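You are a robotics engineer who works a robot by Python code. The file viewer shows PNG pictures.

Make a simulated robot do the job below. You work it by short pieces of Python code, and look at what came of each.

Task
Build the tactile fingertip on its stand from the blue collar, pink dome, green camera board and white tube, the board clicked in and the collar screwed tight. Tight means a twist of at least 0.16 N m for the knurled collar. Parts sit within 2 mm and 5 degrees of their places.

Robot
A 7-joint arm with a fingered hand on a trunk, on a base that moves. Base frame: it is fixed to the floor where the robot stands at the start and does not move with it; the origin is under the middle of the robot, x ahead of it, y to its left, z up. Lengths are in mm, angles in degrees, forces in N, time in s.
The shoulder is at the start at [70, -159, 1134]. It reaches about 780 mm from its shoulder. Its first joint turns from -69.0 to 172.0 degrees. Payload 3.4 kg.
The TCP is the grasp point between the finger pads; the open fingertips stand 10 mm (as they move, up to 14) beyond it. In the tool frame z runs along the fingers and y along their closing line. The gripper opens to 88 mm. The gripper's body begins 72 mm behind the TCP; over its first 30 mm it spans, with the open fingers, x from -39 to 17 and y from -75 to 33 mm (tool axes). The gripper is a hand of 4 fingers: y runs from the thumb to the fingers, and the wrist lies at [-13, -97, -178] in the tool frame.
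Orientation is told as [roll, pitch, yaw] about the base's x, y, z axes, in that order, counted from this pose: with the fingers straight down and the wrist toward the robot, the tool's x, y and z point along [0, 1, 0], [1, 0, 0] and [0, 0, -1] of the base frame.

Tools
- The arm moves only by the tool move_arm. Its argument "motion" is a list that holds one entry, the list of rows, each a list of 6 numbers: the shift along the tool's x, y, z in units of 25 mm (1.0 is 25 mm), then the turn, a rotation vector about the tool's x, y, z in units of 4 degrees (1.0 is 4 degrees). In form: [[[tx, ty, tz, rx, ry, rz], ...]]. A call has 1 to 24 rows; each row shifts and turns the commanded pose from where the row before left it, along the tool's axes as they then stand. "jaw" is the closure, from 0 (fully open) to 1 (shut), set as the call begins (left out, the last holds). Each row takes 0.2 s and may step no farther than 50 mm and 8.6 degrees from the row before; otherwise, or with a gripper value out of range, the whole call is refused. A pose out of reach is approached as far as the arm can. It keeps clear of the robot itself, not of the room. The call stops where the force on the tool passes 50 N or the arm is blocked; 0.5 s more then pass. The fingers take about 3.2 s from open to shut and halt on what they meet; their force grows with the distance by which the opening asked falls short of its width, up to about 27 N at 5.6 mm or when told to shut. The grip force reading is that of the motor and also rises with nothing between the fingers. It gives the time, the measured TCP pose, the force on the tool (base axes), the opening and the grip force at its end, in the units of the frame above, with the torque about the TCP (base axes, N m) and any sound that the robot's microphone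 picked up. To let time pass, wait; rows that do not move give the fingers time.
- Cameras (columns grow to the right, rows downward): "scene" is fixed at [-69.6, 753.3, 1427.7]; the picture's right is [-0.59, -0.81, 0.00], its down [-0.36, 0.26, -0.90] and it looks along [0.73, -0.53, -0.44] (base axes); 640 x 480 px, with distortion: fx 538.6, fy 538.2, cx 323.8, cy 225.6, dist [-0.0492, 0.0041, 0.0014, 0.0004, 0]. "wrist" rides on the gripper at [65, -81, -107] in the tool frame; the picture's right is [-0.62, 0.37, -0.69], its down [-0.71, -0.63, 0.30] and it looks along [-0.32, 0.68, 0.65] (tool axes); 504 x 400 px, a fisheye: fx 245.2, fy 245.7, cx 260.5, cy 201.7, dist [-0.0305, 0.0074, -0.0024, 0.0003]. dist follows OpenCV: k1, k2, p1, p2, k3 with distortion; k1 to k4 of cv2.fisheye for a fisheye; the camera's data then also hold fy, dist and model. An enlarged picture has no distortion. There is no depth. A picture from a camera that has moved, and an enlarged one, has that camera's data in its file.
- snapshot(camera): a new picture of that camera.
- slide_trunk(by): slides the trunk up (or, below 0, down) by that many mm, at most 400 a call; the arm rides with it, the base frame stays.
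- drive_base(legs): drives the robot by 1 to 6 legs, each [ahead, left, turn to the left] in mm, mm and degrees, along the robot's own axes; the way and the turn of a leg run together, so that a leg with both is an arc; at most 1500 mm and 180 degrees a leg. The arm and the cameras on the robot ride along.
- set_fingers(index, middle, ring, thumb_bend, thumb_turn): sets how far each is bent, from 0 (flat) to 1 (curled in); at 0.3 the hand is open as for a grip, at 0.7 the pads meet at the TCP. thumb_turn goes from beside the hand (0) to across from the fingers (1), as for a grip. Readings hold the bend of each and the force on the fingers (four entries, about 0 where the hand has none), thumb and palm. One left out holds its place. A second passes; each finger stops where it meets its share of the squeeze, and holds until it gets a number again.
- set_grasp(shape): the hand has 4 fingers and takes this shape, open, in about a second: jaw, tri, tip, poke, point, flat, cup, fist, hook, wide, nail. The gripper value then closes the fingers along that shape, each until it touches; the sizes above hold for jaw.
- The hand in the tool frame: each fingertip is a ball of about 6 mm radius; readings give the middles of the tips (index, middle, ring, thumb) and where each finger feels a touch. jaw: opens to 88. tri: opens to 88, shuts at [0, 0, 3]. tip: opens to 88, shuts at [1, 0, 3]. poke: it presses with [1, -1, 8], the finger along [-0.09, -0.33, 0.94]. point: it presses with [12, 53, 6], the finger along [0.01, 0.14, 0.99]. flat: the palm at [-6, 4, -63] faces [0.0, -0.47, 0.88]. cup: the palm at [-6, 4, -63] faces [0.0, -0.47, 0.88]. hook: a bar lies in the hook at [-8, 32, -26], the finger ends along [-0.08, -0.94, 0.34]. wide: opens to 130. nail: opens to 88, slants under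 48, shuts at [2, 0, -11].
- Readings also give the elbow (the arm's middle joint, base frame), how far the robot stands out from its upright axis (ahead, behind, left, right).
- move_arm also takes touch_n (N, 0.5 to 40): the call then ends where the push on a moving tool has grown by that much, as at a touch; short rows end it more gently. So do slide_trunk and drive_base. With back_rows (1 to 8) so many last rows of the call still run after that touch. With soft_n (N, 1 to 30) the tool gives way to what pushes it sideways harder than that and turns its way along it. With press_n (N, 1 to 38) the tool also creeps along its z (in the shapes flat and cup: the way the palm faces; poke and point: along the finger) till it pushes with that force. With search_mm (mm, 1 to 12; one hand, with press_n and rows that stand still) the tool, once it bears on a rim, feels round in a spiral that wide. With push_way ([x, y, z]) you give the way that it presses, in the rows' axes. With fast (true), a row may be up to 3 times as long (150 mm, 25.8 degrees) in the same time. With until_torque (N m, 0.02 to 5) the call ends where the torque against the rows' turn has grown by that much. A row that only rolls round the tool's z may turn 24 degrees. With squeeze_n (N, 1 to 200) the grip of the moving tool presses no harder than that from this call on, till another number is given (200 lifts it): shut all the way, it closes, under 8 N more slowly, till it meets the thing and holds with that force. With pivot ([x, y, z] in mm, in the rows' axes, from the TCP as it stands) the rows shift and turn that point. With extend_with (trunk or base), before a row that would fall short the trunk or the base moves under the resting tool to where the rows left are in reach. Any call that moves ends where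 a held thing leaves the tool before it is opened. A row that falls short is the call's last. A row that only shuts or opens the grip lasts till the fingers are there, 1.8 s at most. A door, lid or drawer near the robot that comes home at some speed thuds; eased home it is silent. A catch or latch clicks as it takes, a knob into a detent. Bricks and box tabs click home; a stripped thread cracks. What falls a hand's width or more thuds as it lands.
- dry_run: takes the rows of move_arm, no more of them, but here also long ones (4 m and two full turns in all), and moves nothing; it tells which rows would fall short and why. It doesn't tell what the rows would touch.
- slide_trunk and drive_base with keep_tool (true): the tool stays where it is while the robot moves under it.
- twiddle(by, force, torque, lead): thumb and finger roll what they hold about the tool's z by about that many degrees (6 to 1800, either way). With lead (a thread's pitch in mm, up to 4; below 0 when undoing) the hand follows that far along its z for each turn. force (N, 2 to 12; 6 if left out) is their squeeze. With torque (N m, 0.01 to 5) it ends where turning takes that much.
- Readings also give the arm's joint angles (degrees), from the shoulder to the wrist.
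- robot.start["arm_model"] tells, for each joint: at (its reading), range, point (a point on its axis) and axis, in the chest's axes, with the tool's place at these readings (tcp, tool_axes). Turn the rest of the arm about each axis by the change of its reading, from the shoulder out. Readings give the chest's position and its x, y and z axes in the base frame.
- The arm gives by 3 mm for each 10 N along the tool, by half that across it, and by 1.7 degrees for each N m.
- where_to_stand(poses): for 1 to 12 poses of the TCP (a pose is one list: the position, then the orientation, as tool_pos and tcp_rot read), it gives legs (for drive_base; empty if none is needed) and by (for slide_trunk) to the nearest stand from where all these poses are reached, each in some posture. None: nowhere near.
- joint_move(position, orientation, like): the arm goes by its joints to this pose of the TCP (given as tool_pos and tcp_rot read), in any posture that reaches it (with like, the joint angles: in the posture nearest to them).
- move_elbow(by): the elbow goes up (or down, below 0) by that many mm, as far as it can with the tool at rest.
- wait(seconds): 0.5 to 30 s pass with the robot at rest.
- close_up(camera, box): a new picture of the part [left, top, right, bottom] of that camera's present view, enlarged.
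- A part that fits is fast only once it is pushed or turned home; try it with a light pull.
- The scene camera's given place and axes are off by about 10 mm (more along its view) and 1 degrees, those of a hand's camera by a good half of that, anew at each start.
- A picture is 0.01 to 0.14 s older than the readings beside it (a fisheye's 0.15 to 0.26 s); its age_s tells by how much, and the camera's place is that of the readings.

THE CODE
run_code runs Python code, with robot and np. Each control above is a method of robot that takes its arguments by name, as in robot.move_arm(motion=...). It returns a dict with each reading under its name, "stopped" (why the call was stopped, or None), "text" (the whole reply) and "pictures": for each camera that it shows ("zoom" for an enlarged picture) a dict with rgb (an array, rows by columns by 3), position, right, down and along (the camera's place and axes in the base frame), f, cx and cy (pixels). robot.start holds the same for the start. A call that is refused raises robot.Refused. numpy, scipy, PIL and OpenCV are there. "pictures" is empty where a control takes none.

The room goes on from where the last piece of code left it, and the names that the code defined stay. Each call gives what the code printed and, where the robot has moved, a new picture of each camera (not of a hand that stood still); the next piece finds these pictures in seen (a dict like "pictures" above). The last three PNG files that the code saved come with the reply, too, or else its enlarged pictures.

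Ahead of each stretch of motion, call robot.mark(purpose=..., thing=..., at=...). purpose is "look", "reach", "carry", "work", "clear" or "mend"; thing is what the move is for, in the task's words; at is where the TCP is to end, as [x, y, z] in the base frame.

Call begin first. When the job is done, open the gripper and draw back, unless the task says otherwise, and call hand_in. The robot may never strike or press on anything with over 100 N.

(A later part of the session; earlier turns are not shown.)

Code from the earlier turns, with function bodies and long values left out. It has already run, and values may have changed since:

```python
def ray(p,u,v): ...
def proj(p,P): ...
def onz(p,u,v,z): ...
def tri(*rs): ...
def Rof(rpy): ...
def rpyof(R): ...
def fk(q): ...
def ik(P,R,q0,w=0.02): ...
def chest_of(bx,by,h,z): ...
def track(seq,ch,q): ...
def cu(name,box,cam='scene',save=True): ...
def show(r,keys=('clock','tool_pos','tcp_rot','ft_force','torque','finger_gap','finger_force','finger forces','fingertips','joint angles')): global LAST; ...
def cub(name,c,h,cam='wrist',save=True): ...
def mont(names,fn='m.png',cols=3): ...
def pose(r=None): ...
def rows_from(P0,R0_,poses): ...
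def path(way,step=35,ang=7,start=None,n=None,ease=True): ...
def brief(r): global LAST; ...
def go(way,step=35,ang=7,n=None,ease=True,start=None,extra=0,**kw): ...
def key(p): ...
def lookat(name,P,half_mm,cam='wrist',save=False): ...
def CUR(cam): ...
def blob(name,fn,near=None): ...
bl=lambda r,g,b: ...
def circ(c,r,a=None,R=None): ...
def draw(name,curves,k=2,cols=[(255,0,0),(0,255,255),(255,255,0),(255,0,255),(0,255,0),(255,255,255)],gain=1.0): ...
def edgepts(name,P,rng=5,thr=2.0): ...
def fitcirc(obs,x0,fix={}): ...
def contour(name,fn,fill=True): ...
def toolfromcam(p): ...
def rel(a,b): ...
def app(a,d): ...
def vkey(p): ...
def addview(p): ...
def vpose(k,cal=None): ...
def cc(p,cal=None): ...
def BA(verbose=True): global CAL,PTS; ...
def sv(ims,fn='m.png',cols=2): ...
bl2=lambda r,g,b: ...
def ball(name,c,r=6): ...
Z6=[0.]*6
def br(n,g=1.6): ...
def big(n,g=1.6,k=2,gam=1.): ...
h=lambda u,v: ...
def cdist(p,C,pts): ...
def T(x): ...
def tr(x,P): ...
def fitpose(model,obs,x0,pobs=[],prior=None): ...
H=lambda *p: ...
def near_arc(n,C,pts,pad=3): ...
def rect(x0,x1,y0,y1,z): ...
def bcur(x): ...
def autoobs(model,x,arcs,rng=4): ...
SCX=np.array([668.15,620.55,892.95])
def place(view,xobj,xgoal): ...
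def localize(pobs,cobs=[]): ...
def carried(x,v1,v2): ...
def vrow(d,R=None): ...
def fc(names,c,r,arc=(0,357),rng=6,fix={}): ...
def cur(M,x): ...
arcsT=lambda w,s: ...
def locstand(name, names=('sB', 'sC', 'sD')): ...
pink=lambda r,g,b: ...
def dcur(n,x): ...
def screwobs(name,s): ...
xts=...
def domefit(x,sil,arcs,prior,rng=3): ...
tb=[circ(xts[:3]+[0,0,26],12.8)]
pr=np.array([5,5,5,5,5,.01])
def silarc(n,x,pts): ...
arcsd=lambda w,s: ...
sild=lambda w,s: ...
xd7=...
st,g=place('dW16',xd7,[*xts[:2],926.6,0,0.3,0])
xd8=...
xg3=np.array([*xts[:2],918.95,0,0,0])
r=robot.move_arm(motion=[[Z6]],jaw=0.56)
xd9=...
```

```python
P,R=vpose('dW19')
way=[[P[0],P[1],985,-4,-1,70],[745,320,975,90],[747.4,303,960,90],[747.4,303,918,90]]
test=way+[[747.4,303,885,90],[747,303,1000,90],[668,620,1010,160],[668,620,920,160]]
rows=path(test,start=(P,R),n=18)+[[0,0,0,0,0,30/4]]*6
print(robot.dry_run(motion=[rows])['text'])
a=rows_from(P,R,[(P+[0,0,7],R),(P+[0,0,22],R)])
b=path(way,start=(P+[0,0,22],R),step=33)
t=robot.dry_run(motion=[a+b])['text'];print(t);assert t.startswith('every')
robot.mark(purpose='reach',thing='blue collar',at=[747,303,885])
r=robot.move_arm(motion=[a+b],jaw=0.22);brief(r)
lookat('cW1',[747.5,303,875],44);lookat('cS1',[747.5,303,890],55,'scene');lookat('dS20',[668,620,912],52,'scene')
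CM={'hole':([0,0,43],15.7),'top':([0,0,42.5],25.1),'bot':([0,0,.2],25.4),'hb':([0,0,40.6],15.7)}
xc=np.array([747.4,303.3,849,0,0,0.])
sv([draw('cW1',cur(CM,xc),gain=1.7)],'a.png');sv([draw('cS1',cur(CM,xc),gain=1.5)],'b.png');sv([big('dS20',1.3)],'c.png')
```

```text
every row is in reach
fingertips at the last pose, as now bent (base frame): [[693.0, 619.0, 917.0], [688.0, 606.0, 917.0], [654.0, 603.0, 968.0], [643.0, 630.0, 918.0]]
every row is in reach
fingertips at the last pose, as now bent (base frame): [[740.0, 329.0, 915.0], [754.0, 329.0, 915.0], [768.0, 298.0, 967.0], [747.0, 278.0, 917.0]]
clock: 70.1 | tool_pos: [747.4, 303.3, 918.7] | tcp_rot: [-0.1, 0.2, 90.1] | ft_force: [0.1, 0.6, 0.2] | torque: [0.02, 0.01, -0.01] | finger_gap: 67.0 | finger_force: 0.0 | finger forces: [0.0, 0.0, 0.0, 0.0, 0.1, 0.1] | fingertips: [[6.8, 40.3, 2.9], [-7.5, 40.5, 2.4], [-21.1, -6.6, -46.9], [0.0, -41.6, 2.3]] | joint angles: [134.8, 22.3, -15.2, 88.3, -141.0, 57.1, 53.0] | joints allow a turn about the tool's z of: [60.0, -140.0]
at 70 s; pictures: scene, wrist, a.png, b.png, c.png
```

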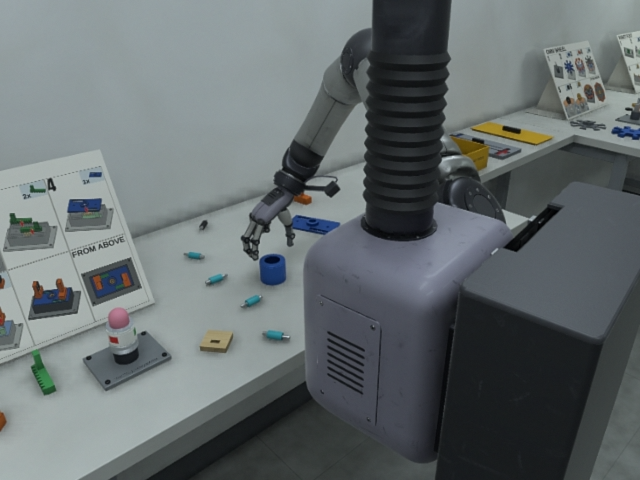

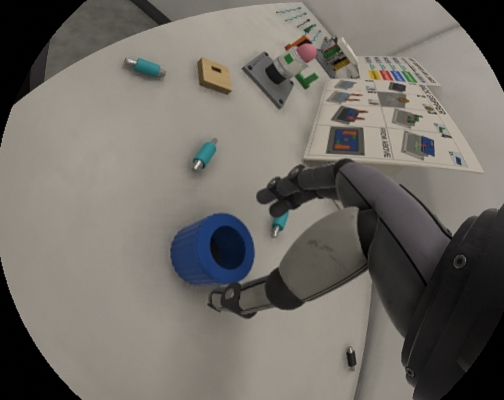

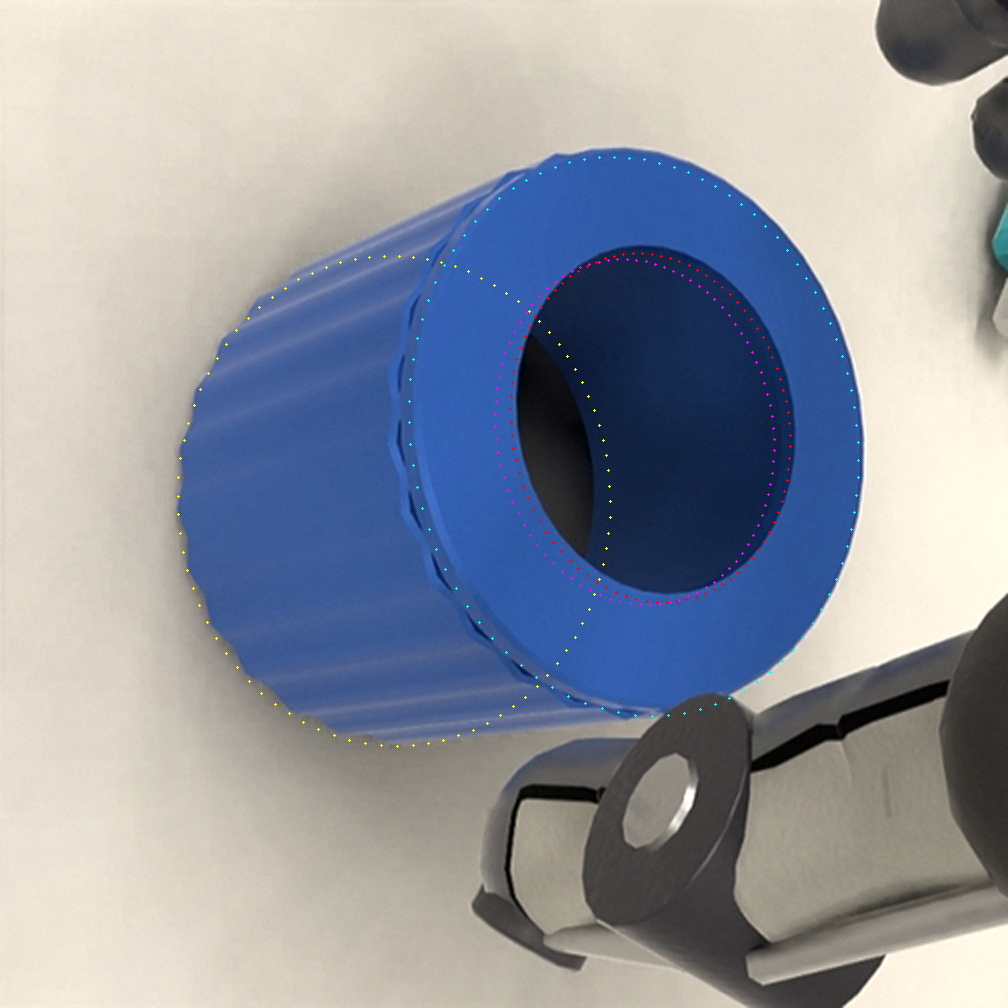

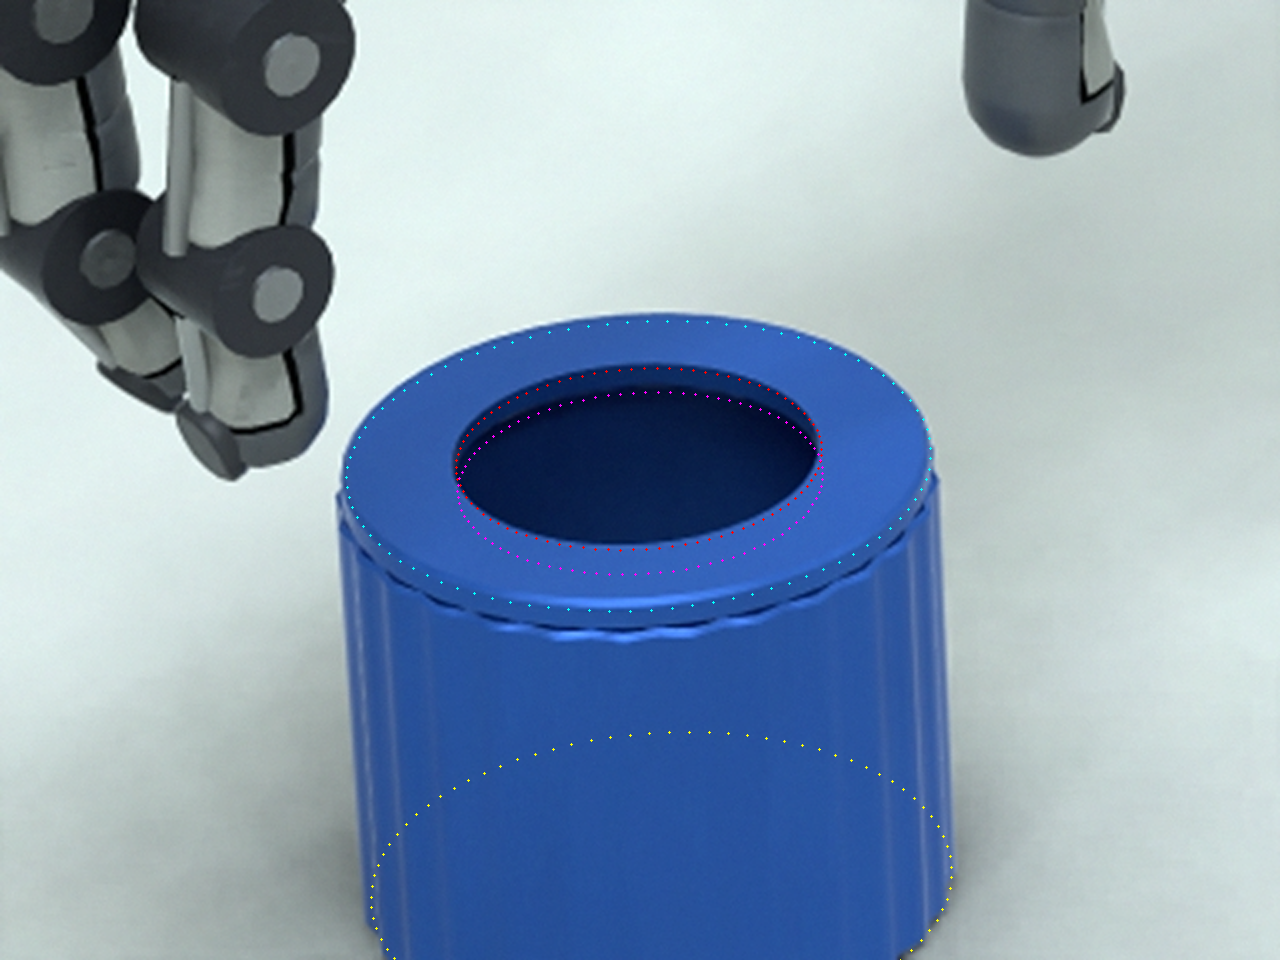

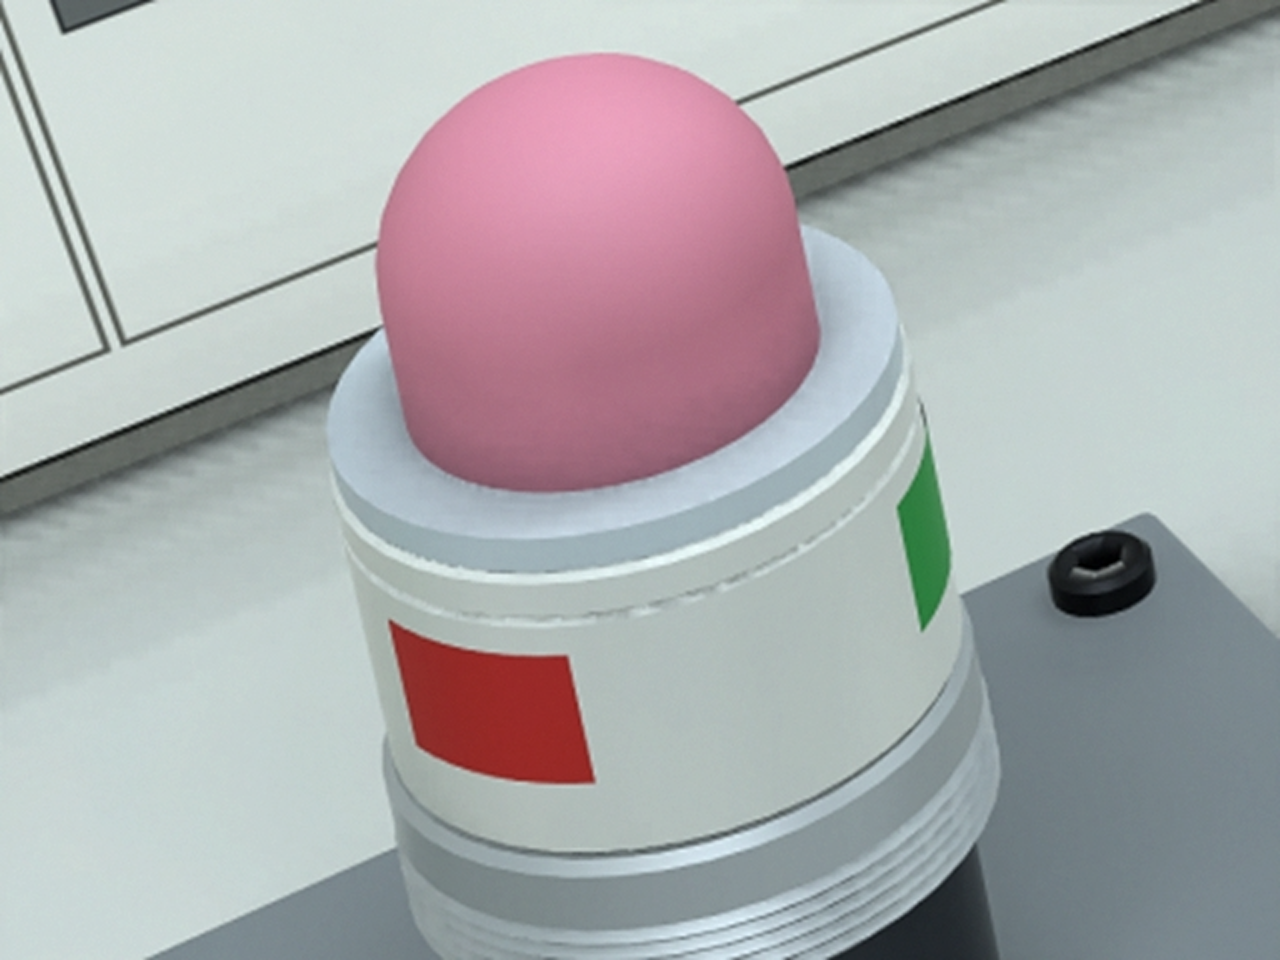

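```python
CM={'hole':([0,0,43.4],15.7),'top':([0,0,42.9],25.2),'bot':([0,0,.2],25.4),'hb':([0,0,41],15.7)}
for rng in (6,3): xc=fitpose(CM,autoobs(CM,xc,[('cW1','hole',0,357),('cW1','top',-20,120)],rng),xc,prior=np.array([2,2,.3,.01,.01,.01]))
st=vpose('cW1');print(st[1].T@(xc[:3]-st[0]))
g=xc[:3]+.3*st[1][:,1]
r=go([[g[0],g[1],905,90],[g[0],g[1],xc[2]+35.5,90]],start=st,step=13,jaw=0.3)
r=robot.move_arm(motion=[[Z6]*3],jaw=1,squeeze_n=9);brief(r)
lookat('cW2',[747.5,303,875],48);lookat('cS2',[747.5,303,880],55,'scene')
xc2=xc.copy()
for rng in (8,5,3): xc2=fitpose(CM,autoobs(CM,xc2,[('cW2','hole',0,260),('cW2','top',20,120),('cW2','bot',150,260)],rng),xc2,prior=np.array([2,2,.5,.3,.3,.01]))
P,R=vpose('cW2');print(R.T@(xc2[:3]-P))
sv([draw('cW2',cur(CM,xc2),gain=1.7)],'a.png');sv([draw('cS2',cur(CM,xc2),gain=1.5)],'b.png')
```

```text
fit [747.16 303.98 849.08   0.     0.    -0.  ] sd [0.07 0.08 0.12 0.01 0.01 0.01] res 0.1 0.4 173
fit [747.16 303.99 849.07   0.     0.     0.  ] sd [0.04 0.04 0.07 0.01 0.01 0.01] res 0.02 0.5 173
[ 0.53  1.7  69.03]
clock: 71.2 | tool_pos: [745.1, 305.1, 884.5] | tcp_rot: [-0.1, -0.5, 90.1] | ft_force: [-0.4, 0.0, -0.1] | torque: [0.0, -0.02, -0.01] | finger_gap: 62.5 | finger_force: 0.0 | finger forces: [0.0, 0.0, 0.1, 0.0, 0.0, 0.0] | fingertips: [[7.4, 36.7, 2.7], [-7.5, 37.2, 2.7], [-20.9, -6.1, -45.3], [0.8, -37.4, 2.4]] | joint angles: [129.7, 23.9, -13.4, 87.2, -139.1, 54.8, 49.7] | joints allow a turn about the tool's z of: [50.0, -140.0]
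clock: 73.1 | tool_pos: [745.0, 305.1, 884.2] | tcp_rot: [0.0, -0.5, 90.1] | ft_force: [-0.3, 1.1, -0.5] | mean force: [-0.24, 0.09, 0.12] | torque: [0.0, 0.01, 0.0] | finger_gap: 44.4 | finger_force: 8.7 | finger forces: [4.5, 4.8, 0.1, 0.1, 8.7, 0.0] | fingertips: [[7.1, 27.3, 5.0], [-6.8, 27.0, 3.2], [-21.2, -6.2, -51.1], [0.3, -30.5, 3.2]] | touch: [[7.1, 23.0, 4.2], [-7.4, 23.7, 2.9], -, [-0.7, -26.8, 2.8]] | joint angles: [129.7, 23.9, -13.3, 87.2, -139.1, 54.8, 49.7] | joints allow a turn about the tool's z of: [50.0, -140.0]
fit [746.94 303.92 848.85   0.19   0.16   0.  ] sd [0.08 0.15 0.12 0.12 0.1  0.01] res 0.15 8.7 161
fit [746.96 304.01 848.76   0.21   0.19   0.  ] sd [0.08 0.14 0.11 0.12 0.1  0.01] res 0.2 3.3 161
fit [746.96 304.04 848.75   0.24   0.21   0.  ] sd [0.08 0.14 0.11 0.12 0.1  0.01] res 0.22 1.8 158
[-1.04 -1.39 35.31]
at 73 s; pictures: scene, wrist, a.png, b.png
```

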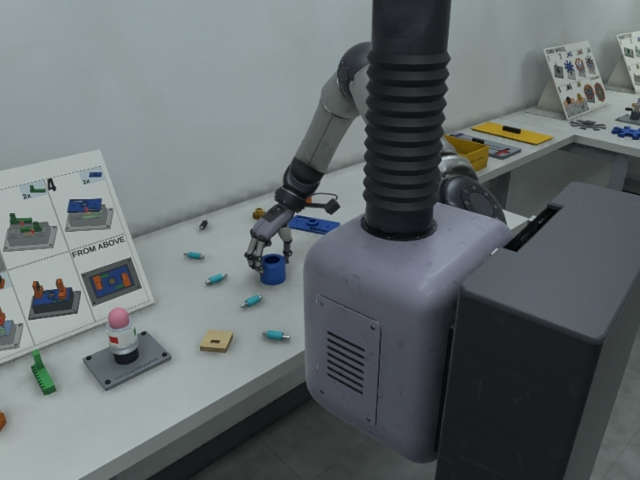

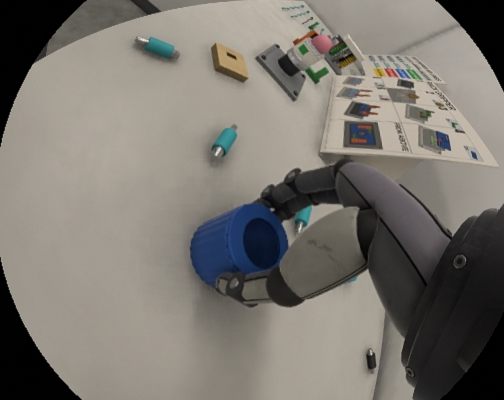

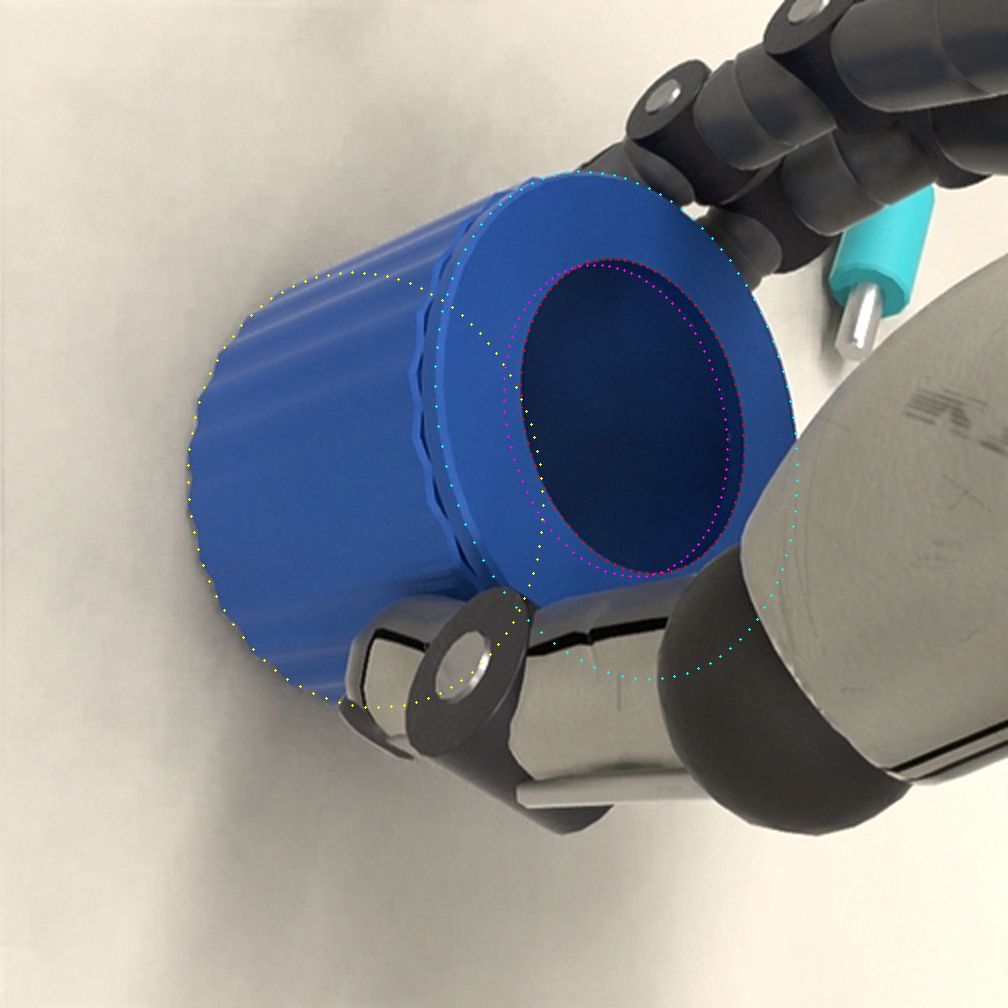

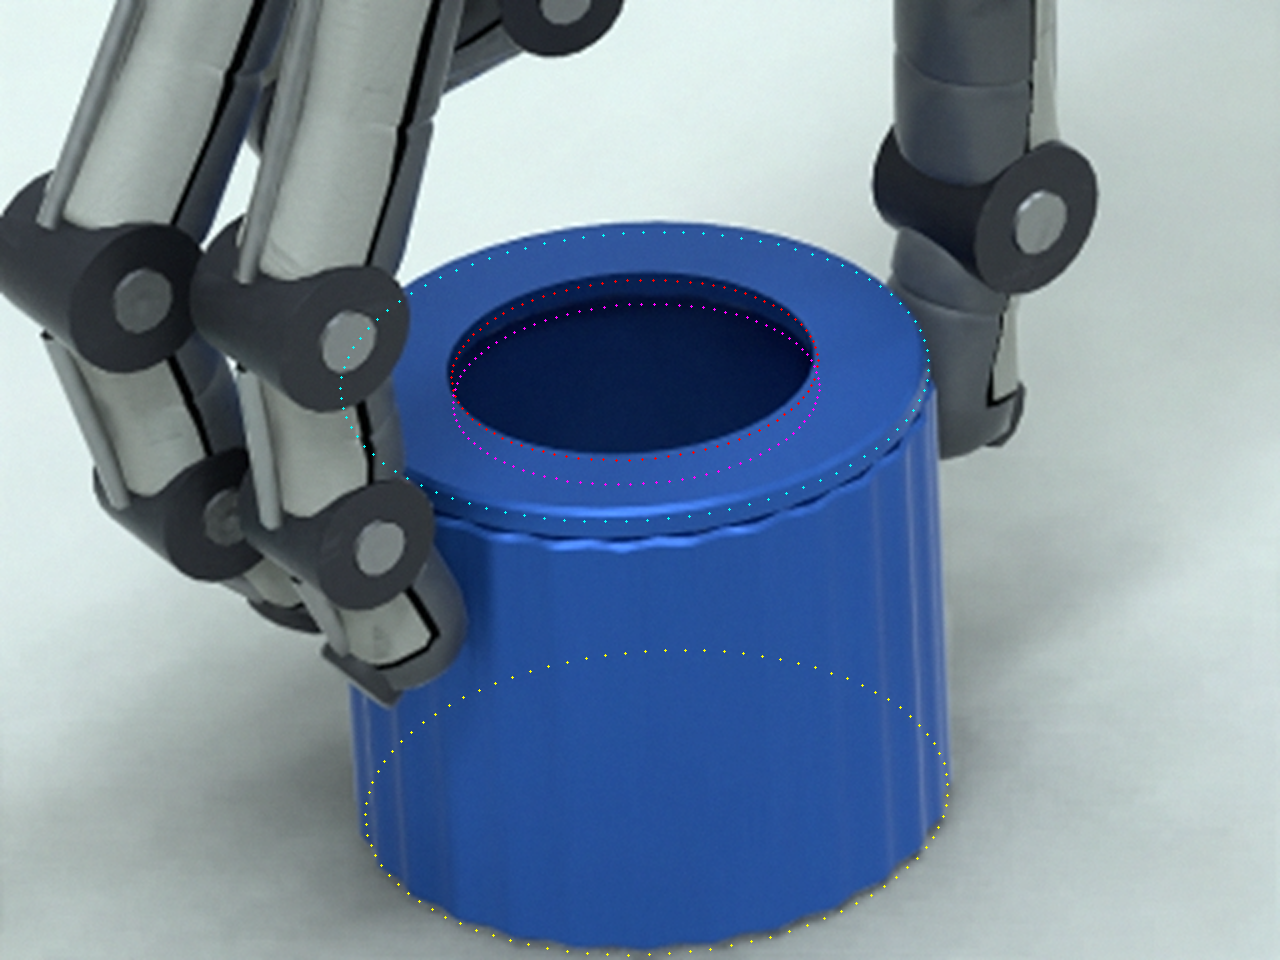

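```python
robot.mark(purpose='carry',thing='blue collar',at=[668,621,923])
P,R=vpose('cW2');R=Rof([0,-.3,90.1])
way=[[P[0],P[1],975,90.1],[670,600,1010,147],[667,620.4,1008,150],[667,620.4,974,150]]
rows=path(way,start=(P,R),step=30);t=robot.dry_run(motion=[rows])['text'];print(len(rows),t)
assert t.startswith('every')
r=robot.move_arm(motion=[rows]);brief(r)
cub('standW21',(185,255),85,save=False);lookat('cW21',[668,620,950],55);lookat('cS21',[668,620,950],60,'scene')
locstand('standW21',('sA','sB','sC','sD'))
xc3=carried(xc2,'cW2','cW21');xc3[3:]=0;print(xc3)
sv([draw('cW21',cur(CM,xc3),gain=1.7)],'a.png');sv([draw('cS21',cur(CM,xc3),gain=1.5)],'b.png')
```

```text
17 every row is in reach
fingertips at the last pose, as now bent (base frame): [[641.0, 629.0, 970.0], [648.0, 641.0, 971.0], [684.0, 636.0, 1026.0], [695.0, 606.0, 971.0]]
clock: 77.6 | tool_pos: [668.2, 621.5, 972.9] | tcp_rot: [-0.1, 0.0, 149.7] | ft_force: [0.0, -0.1, -1.1] | torque: [0.02, 0.02, -0.01] | finger_gap: 44.0 | finger_force: 8.8 | finger forces: [4.4, 4.4, 0.1, 0.0, 8.4, 0.0] | fingertips: [[7.1, 27.3, 5.0], [-7.2, 27.7, 4.2], [-21.2, -2.8, -54.8], [0.3, -30.5, 3.2]] | touch: [[6.3, 22.2, 4.7], [-7.0, 23.4, 4.1], -, [-0.6, -27.4, 3.3]] | joint angles: [123.6, -15.8, 9.1, 58.7, -146.3, 83.3, 53.5] | joints allow a turn about the tool's z of: [80.0, -40.0]
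loc [ 0.31 -0.42 -0.08 -0.   -0.01  0.01] [668.67 620.8  972.8 ] [ -0.06   0.06 149.77] [ 0.23  0.01 -0.02 -0.04 -0.4   0.14] 0.09381959526608363
loc [ 0.31 -0.42 -0.08 -0.   -0.01  0.01] [668.67 620.8  972.8 ] [ -0.06   0.06 149.77] [ 0.23  0.01 -0.02 -0.04 -0.4   0.14] 0.09342749265039516
[670.44 621.01 937.49   0.     0.     0.  ]
at 78 s; pictures: scene, wrist, a.png, b.png
```

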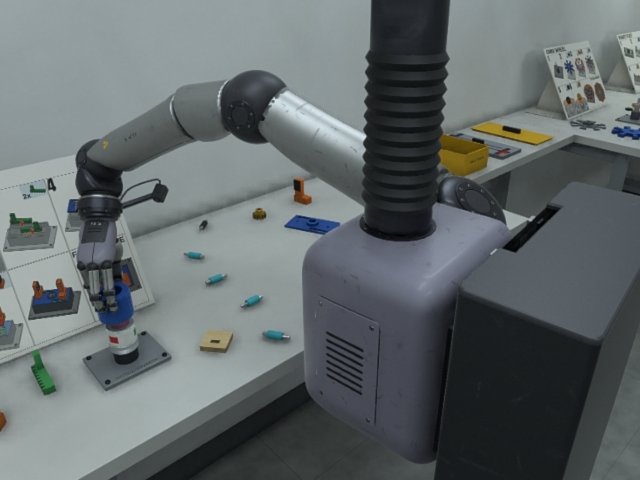

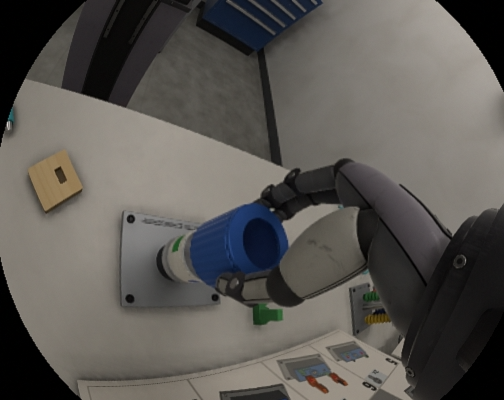

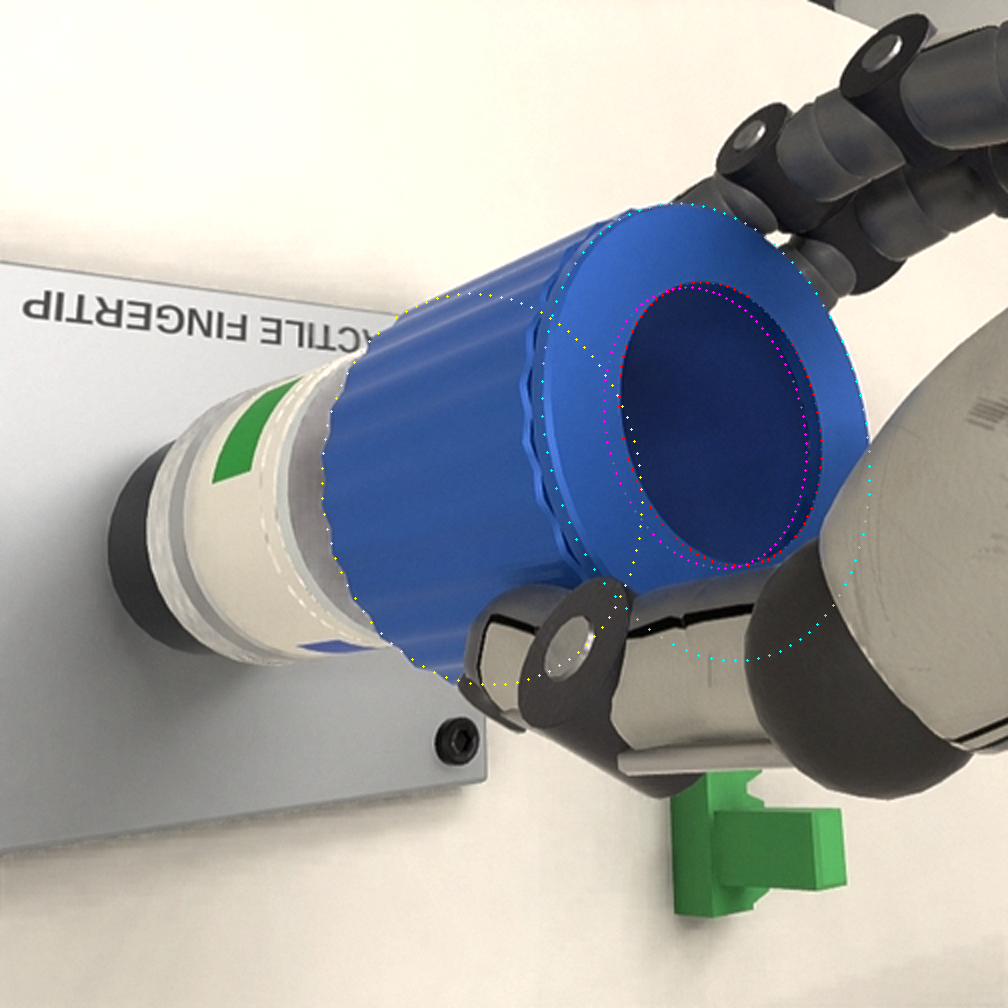

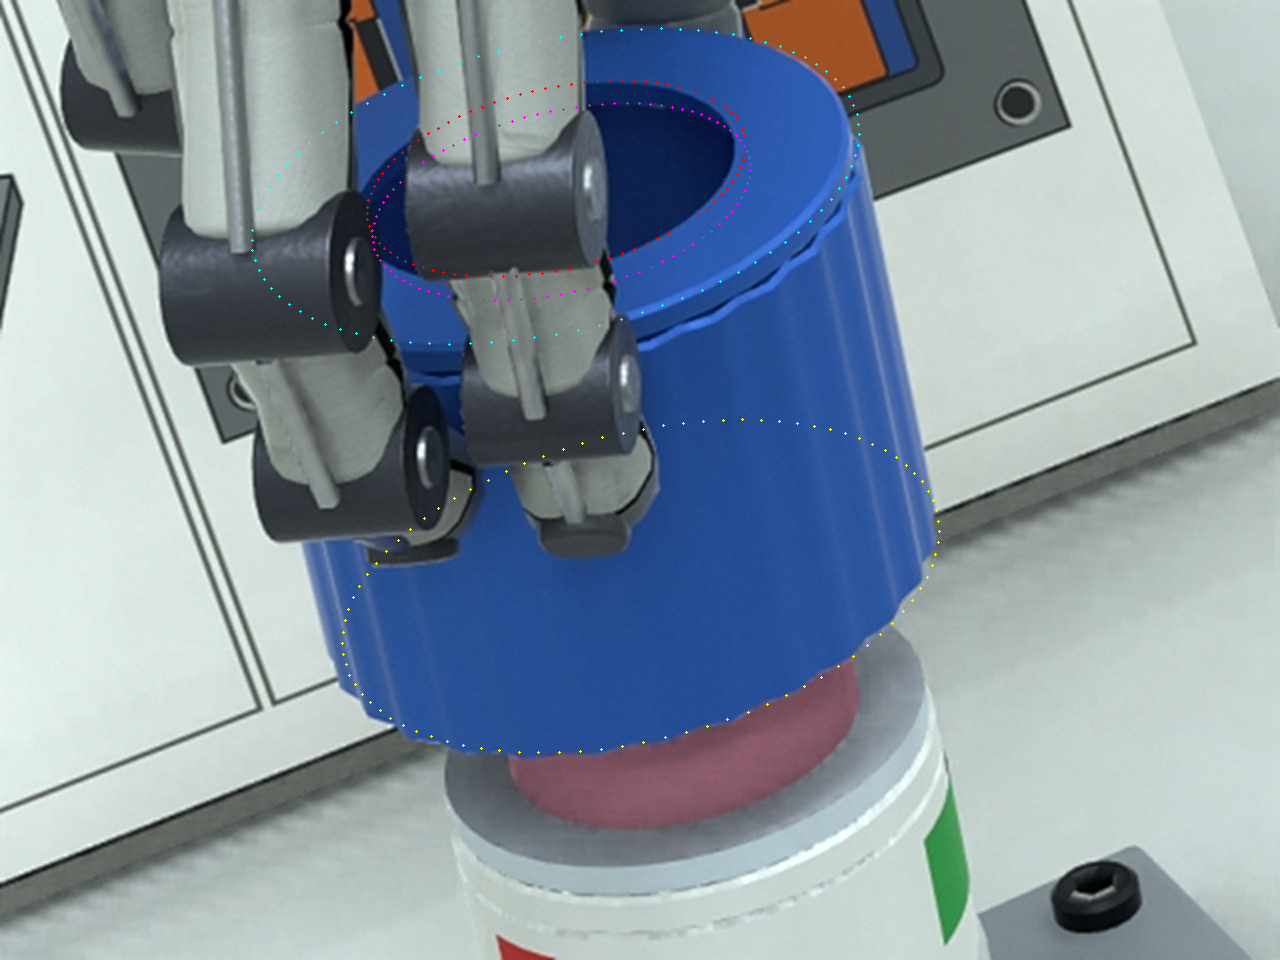

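```python
arcsc=lambda w,s:[(w,'hole',0,357),(w,'top',90,170),(w,'bot',215,320),(s,'hole',215,345),(s,'top',-75,-30),(s,'bot',100,240)]
CM['bot']=([0,0,.2],25.3)
for rng in (6,3): xc3=fitpose(CM,autoobs(CM,xc3,arcsc('cW21','cS21'),rng),xc3,prior=pr)
st,g=place('cW21',xc3,[*SCX[:2],925,0,0,0]);print(g)
r=go([g],start=st,n=3)
cub('standW22',(185,255),85,save=False);lookat('cW22',[668,620,940],55);lookat('cS22',[668,620,940],60,'scene')
locstand('standW22',('sA','sB','sC','sD'))
xc4=carried(xc3,'cW21','cW22');print(xc4)
for rng in (5,3): xc4=fitpose(CM,autoobs(CM,xc4,arcsc('cW22','cS22'),rng),xc4,prior=pr)
P,R=vpose('cW22');print(R.T@(xc4[:3]-P))
for tot in (120,150,180):
    print(tot,robot.dry_run(motion=[[vrow([0,0,-40])]+[[0,0,0,0,0,tot/23/4]]*23])['text'].split('\n')[0])
sv([draw('cW22',cur(CM,xc4),gain=1.7)],'a.png');sv([draw('cS22',cur(CM,xc4),gain=1.5)],'b.png')
```

```text
fit [670.67 621.21 937.32  -0.39  -0.47  -0.  ] sd [0.09 0.07 0.03 0.12 0.14 0.01] res 0.52 5.7 283
fit [670.67 621.23 937.32  -0.24  -0.56  -0.  ] sd [0.09 0.06 0.03 0.1  0.13 0.01] res 0.31 3.4 266
[666.5  619.97 960.5    0.02  -0.54 149.77]
clock: 78.8 | tool_pos: [666.4, 620.7, 960.5] | tcp_rot: [0.0, -0.5, 149.8] | ft_force: [-0.3, 0.4, -0.2] | torque: [0.0, -0.03, 0.01] | finger_gap: 44.0 | finger_force: 8.8 | finger forces: [4.2, 4.5, 0.0, 0.0, 8.4, 0.0] | fingertips: [[7.1, 27.3, 5.0], [-7.2, 27.7, 4.2], [-21.2, -2.8, -54.8], [0.3, -30.5, 3.2]] | touch: [[5.7, 23.0, 4.0], [-7.0, 23.8, 3.7], -, [-1.5, -27.2, 2.2]] | joint angles: [122.4, -15.8, 8.9, 59.4, -146.0, 82.2, 52.4] | joints allow a turn about the tool's z of: [80.0, -40.0]
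loc [ 0.64 -0.82  0.15 -0.   -0.01 -0.01] [667.51 620.26 960.87] [ -0.07  -0.45 149.86] [ 0.5   0.45 -0.34 -0.03 -0.19 -0.18] 0.1853185500955258
loc [ 0.65 -0.82  0.15 -0.   -0.01 -0.01] [667.51 620.26 960.87] [ -0.07  -0.45 149.86] [ 0.51  0.45 -0.34 -0.02 -0.19 -0.18] 0.18710539026133177
[669.24 620.86 925.37   0.02  -0.12   0.08]
fit [669.2  620.64 925.12  -0.66   0.17   0.08] sd [0.08 0.06 0.02 0.09 0.12 0.01] res 0.34 4.1 291
fit [669.19 620.64 925.13  -0.66   0.19   0.08] sd [0.08 0.06 0.02 0.09 0.12 0.01] res 0.28 2.5 286
[-1.13 -1.55 35.73]
120 every row is in reach
150 every row is in reach
180 every row is in reach
at 79 s; pictures: scene, wrist, a.png, b.png
```

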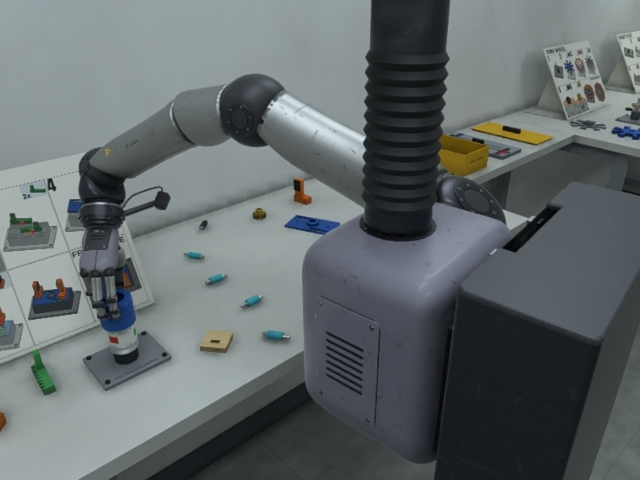

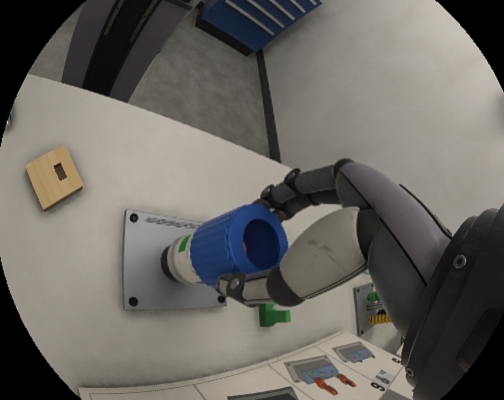

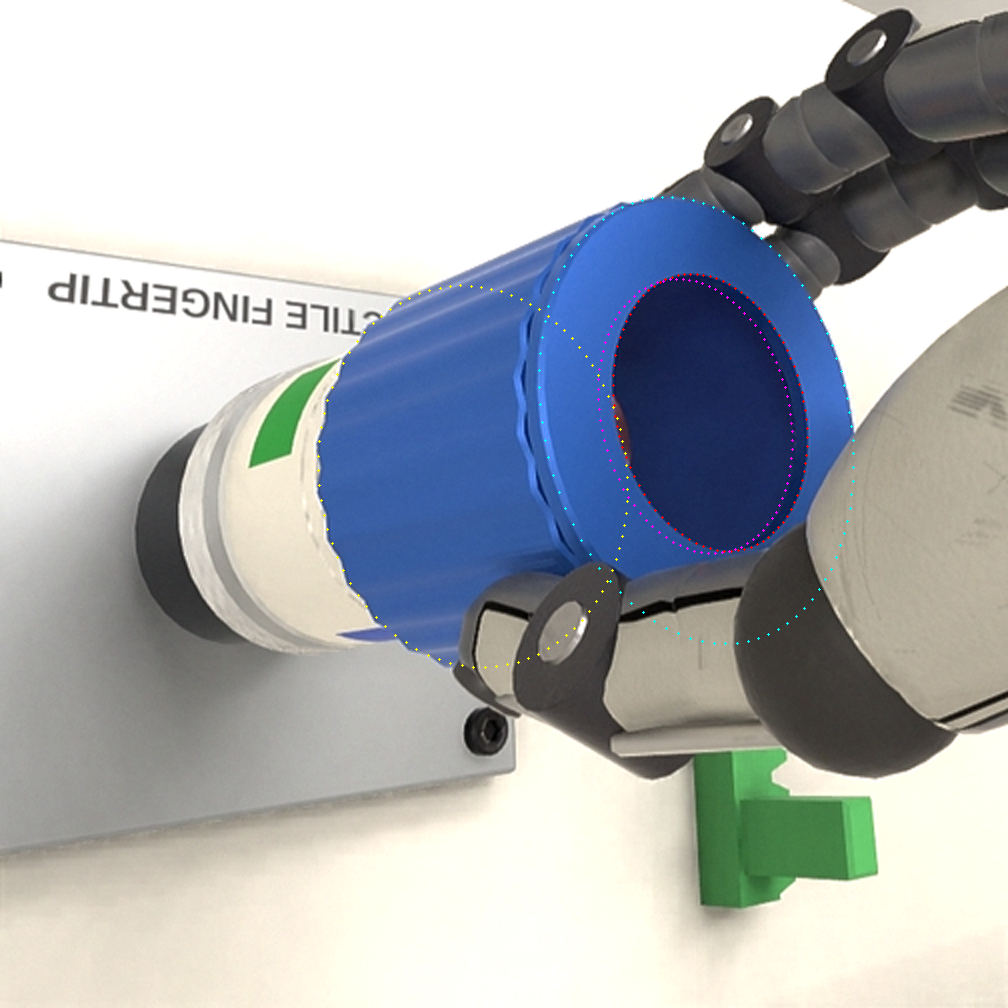

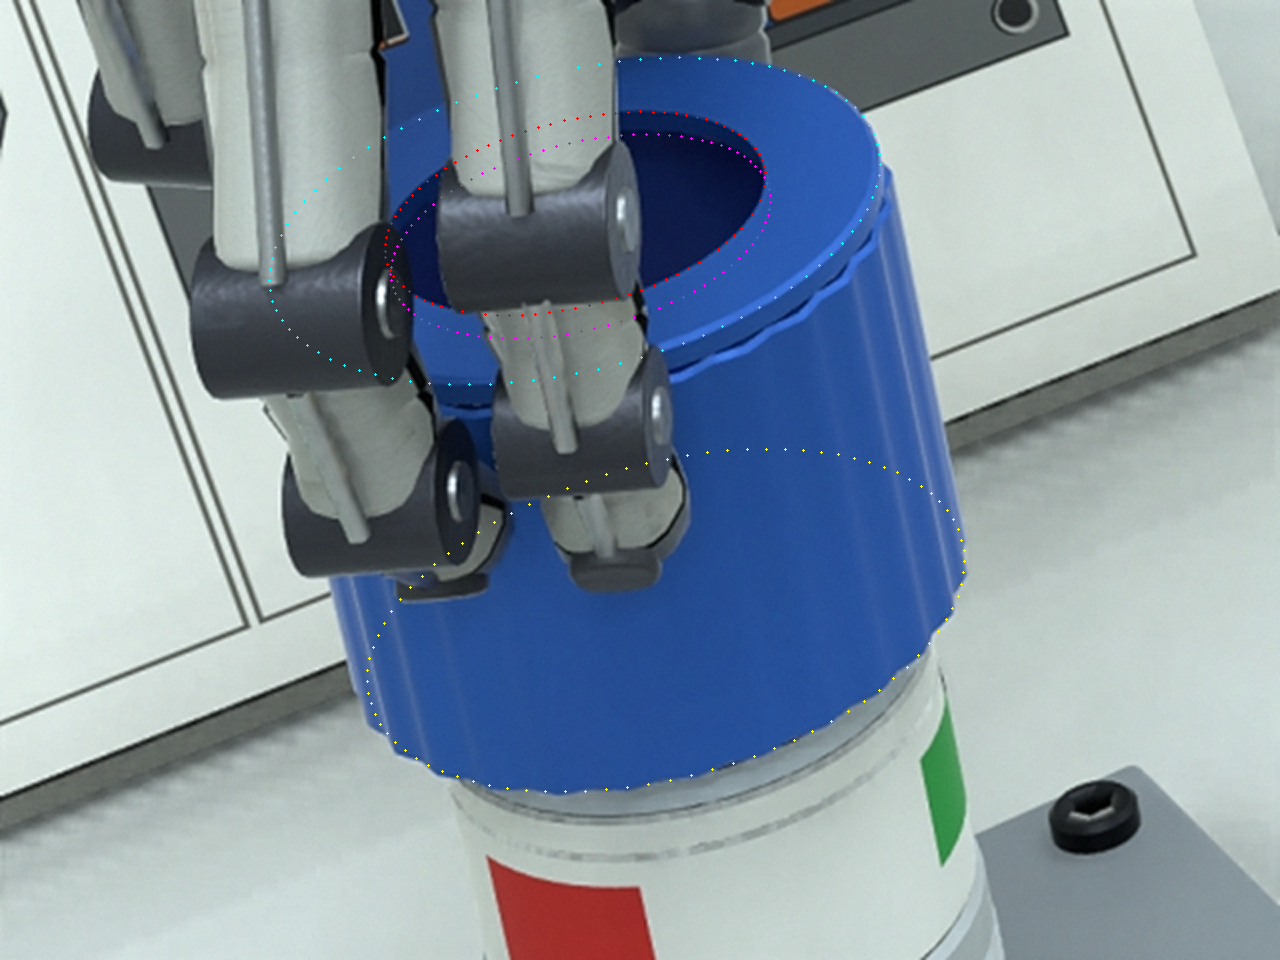

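```python
x=xc4.copy();x[3]=-.4;x[4]=.1
st,g=place('cW22',x,[SCX[0],SCX[1],923.5,0,0,x[5]]);Rg=Rof(g[3:])
rows=rows_from(*st,[(g[:3],Rg)]+[(g[:3]-[0,0,d],Rg) for d in (2,5,9,13,17,21,24.5,27)])
r=robot.move_arm(motion=[rows],touch_n=3);brief(r)
cub('standW23',(200,255),95,save=False);lookat('cW23',[668,620,915],55);lookat('cS23',[668,620,912],60,'scene')
locstand('standW23',('sA','sB','sC','sD'))
xc5=carried(xc4,'cW22','cW23');print(xc5)
arcsc2=lambda w,s:[(w,'hole',200,330),(w,'top',150,185),(w,'bot',215,320),(s,'hole',215,280),(s,'top',-75,-30),(s,'bot',100,240)]
for rng in (5,3): xc5=fitpose(CM,autoobs(CM,xc5,arcsc2('cW23','cS23'),rng),xc5,prior=pr)
sv([draw('cW23',cur(CM,xc5),gain=1.7)],'a.png');sv([draw('cS23',cur(CM,xc5),gain=1.5)],'b.png')
```

```text
clock: 81.3 | tool_pos: [665.3, 619.1, 932.1] | tcp_rot: [0.0, -0.5, 149.8] | ft_force: [-0.3, 0.5, -0.9] | torque: [-0.02, 0.02, 0.02] | finger_gap: 44.0 | finger_force: 9.1 | finger forces: [4.3, 4.4, 0.0, 0.0, 8.4, 0.0] | fingertips: [[7.1, 27.3, 5.0], [-7.2, 27.7, 4.2], [-21.2, -2.8, -54.8], [0.3, -30.5, 3.2]] | touch: [[5.7, 22.9, 3.6], [-6.9, 23.5, 4.2], -, [0.1, -26.9, 3.2]] | joint angles: [119.6, -16.3, 8.1, 60.1, -145.5, 79.3, 50.4] | joints allow a turn about the tool's z of: [90.0, -40.0]
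loc [-0.14 -0.54 -0.2  -0.    0.    0.  ] [665.62 618.47 932.22] [ -0.05  -0.5  149.84] [-0.05 -0.14 -0.21  0.05] 0.0987779246861038
loc [-0.14 -0.55 -0.2  -0.    0.    0.  ] [665.62 618.47 932.22] [ -0.05  -0.5  149.84] [-0.05 -0.14 -0.21  0.05] 0.09938825493631498
[667.27 618.86 896.47  -0.65   0.25   0.07]
fit [667.25 619.1  896.21  -0.75   0.38   0.07] sd [0.12 0.08 0.04 0.12 0.17 0.01] res 0.86 6.0 174
fit [667.21 619.05 896.18  -0.84   0.45   0.07] sd [0.11 0.08 0.04 0.12 0.16 0.01] res 0.76 2.7 173
at 81 s; pictures: scene, wrist, a.png, b.png
```

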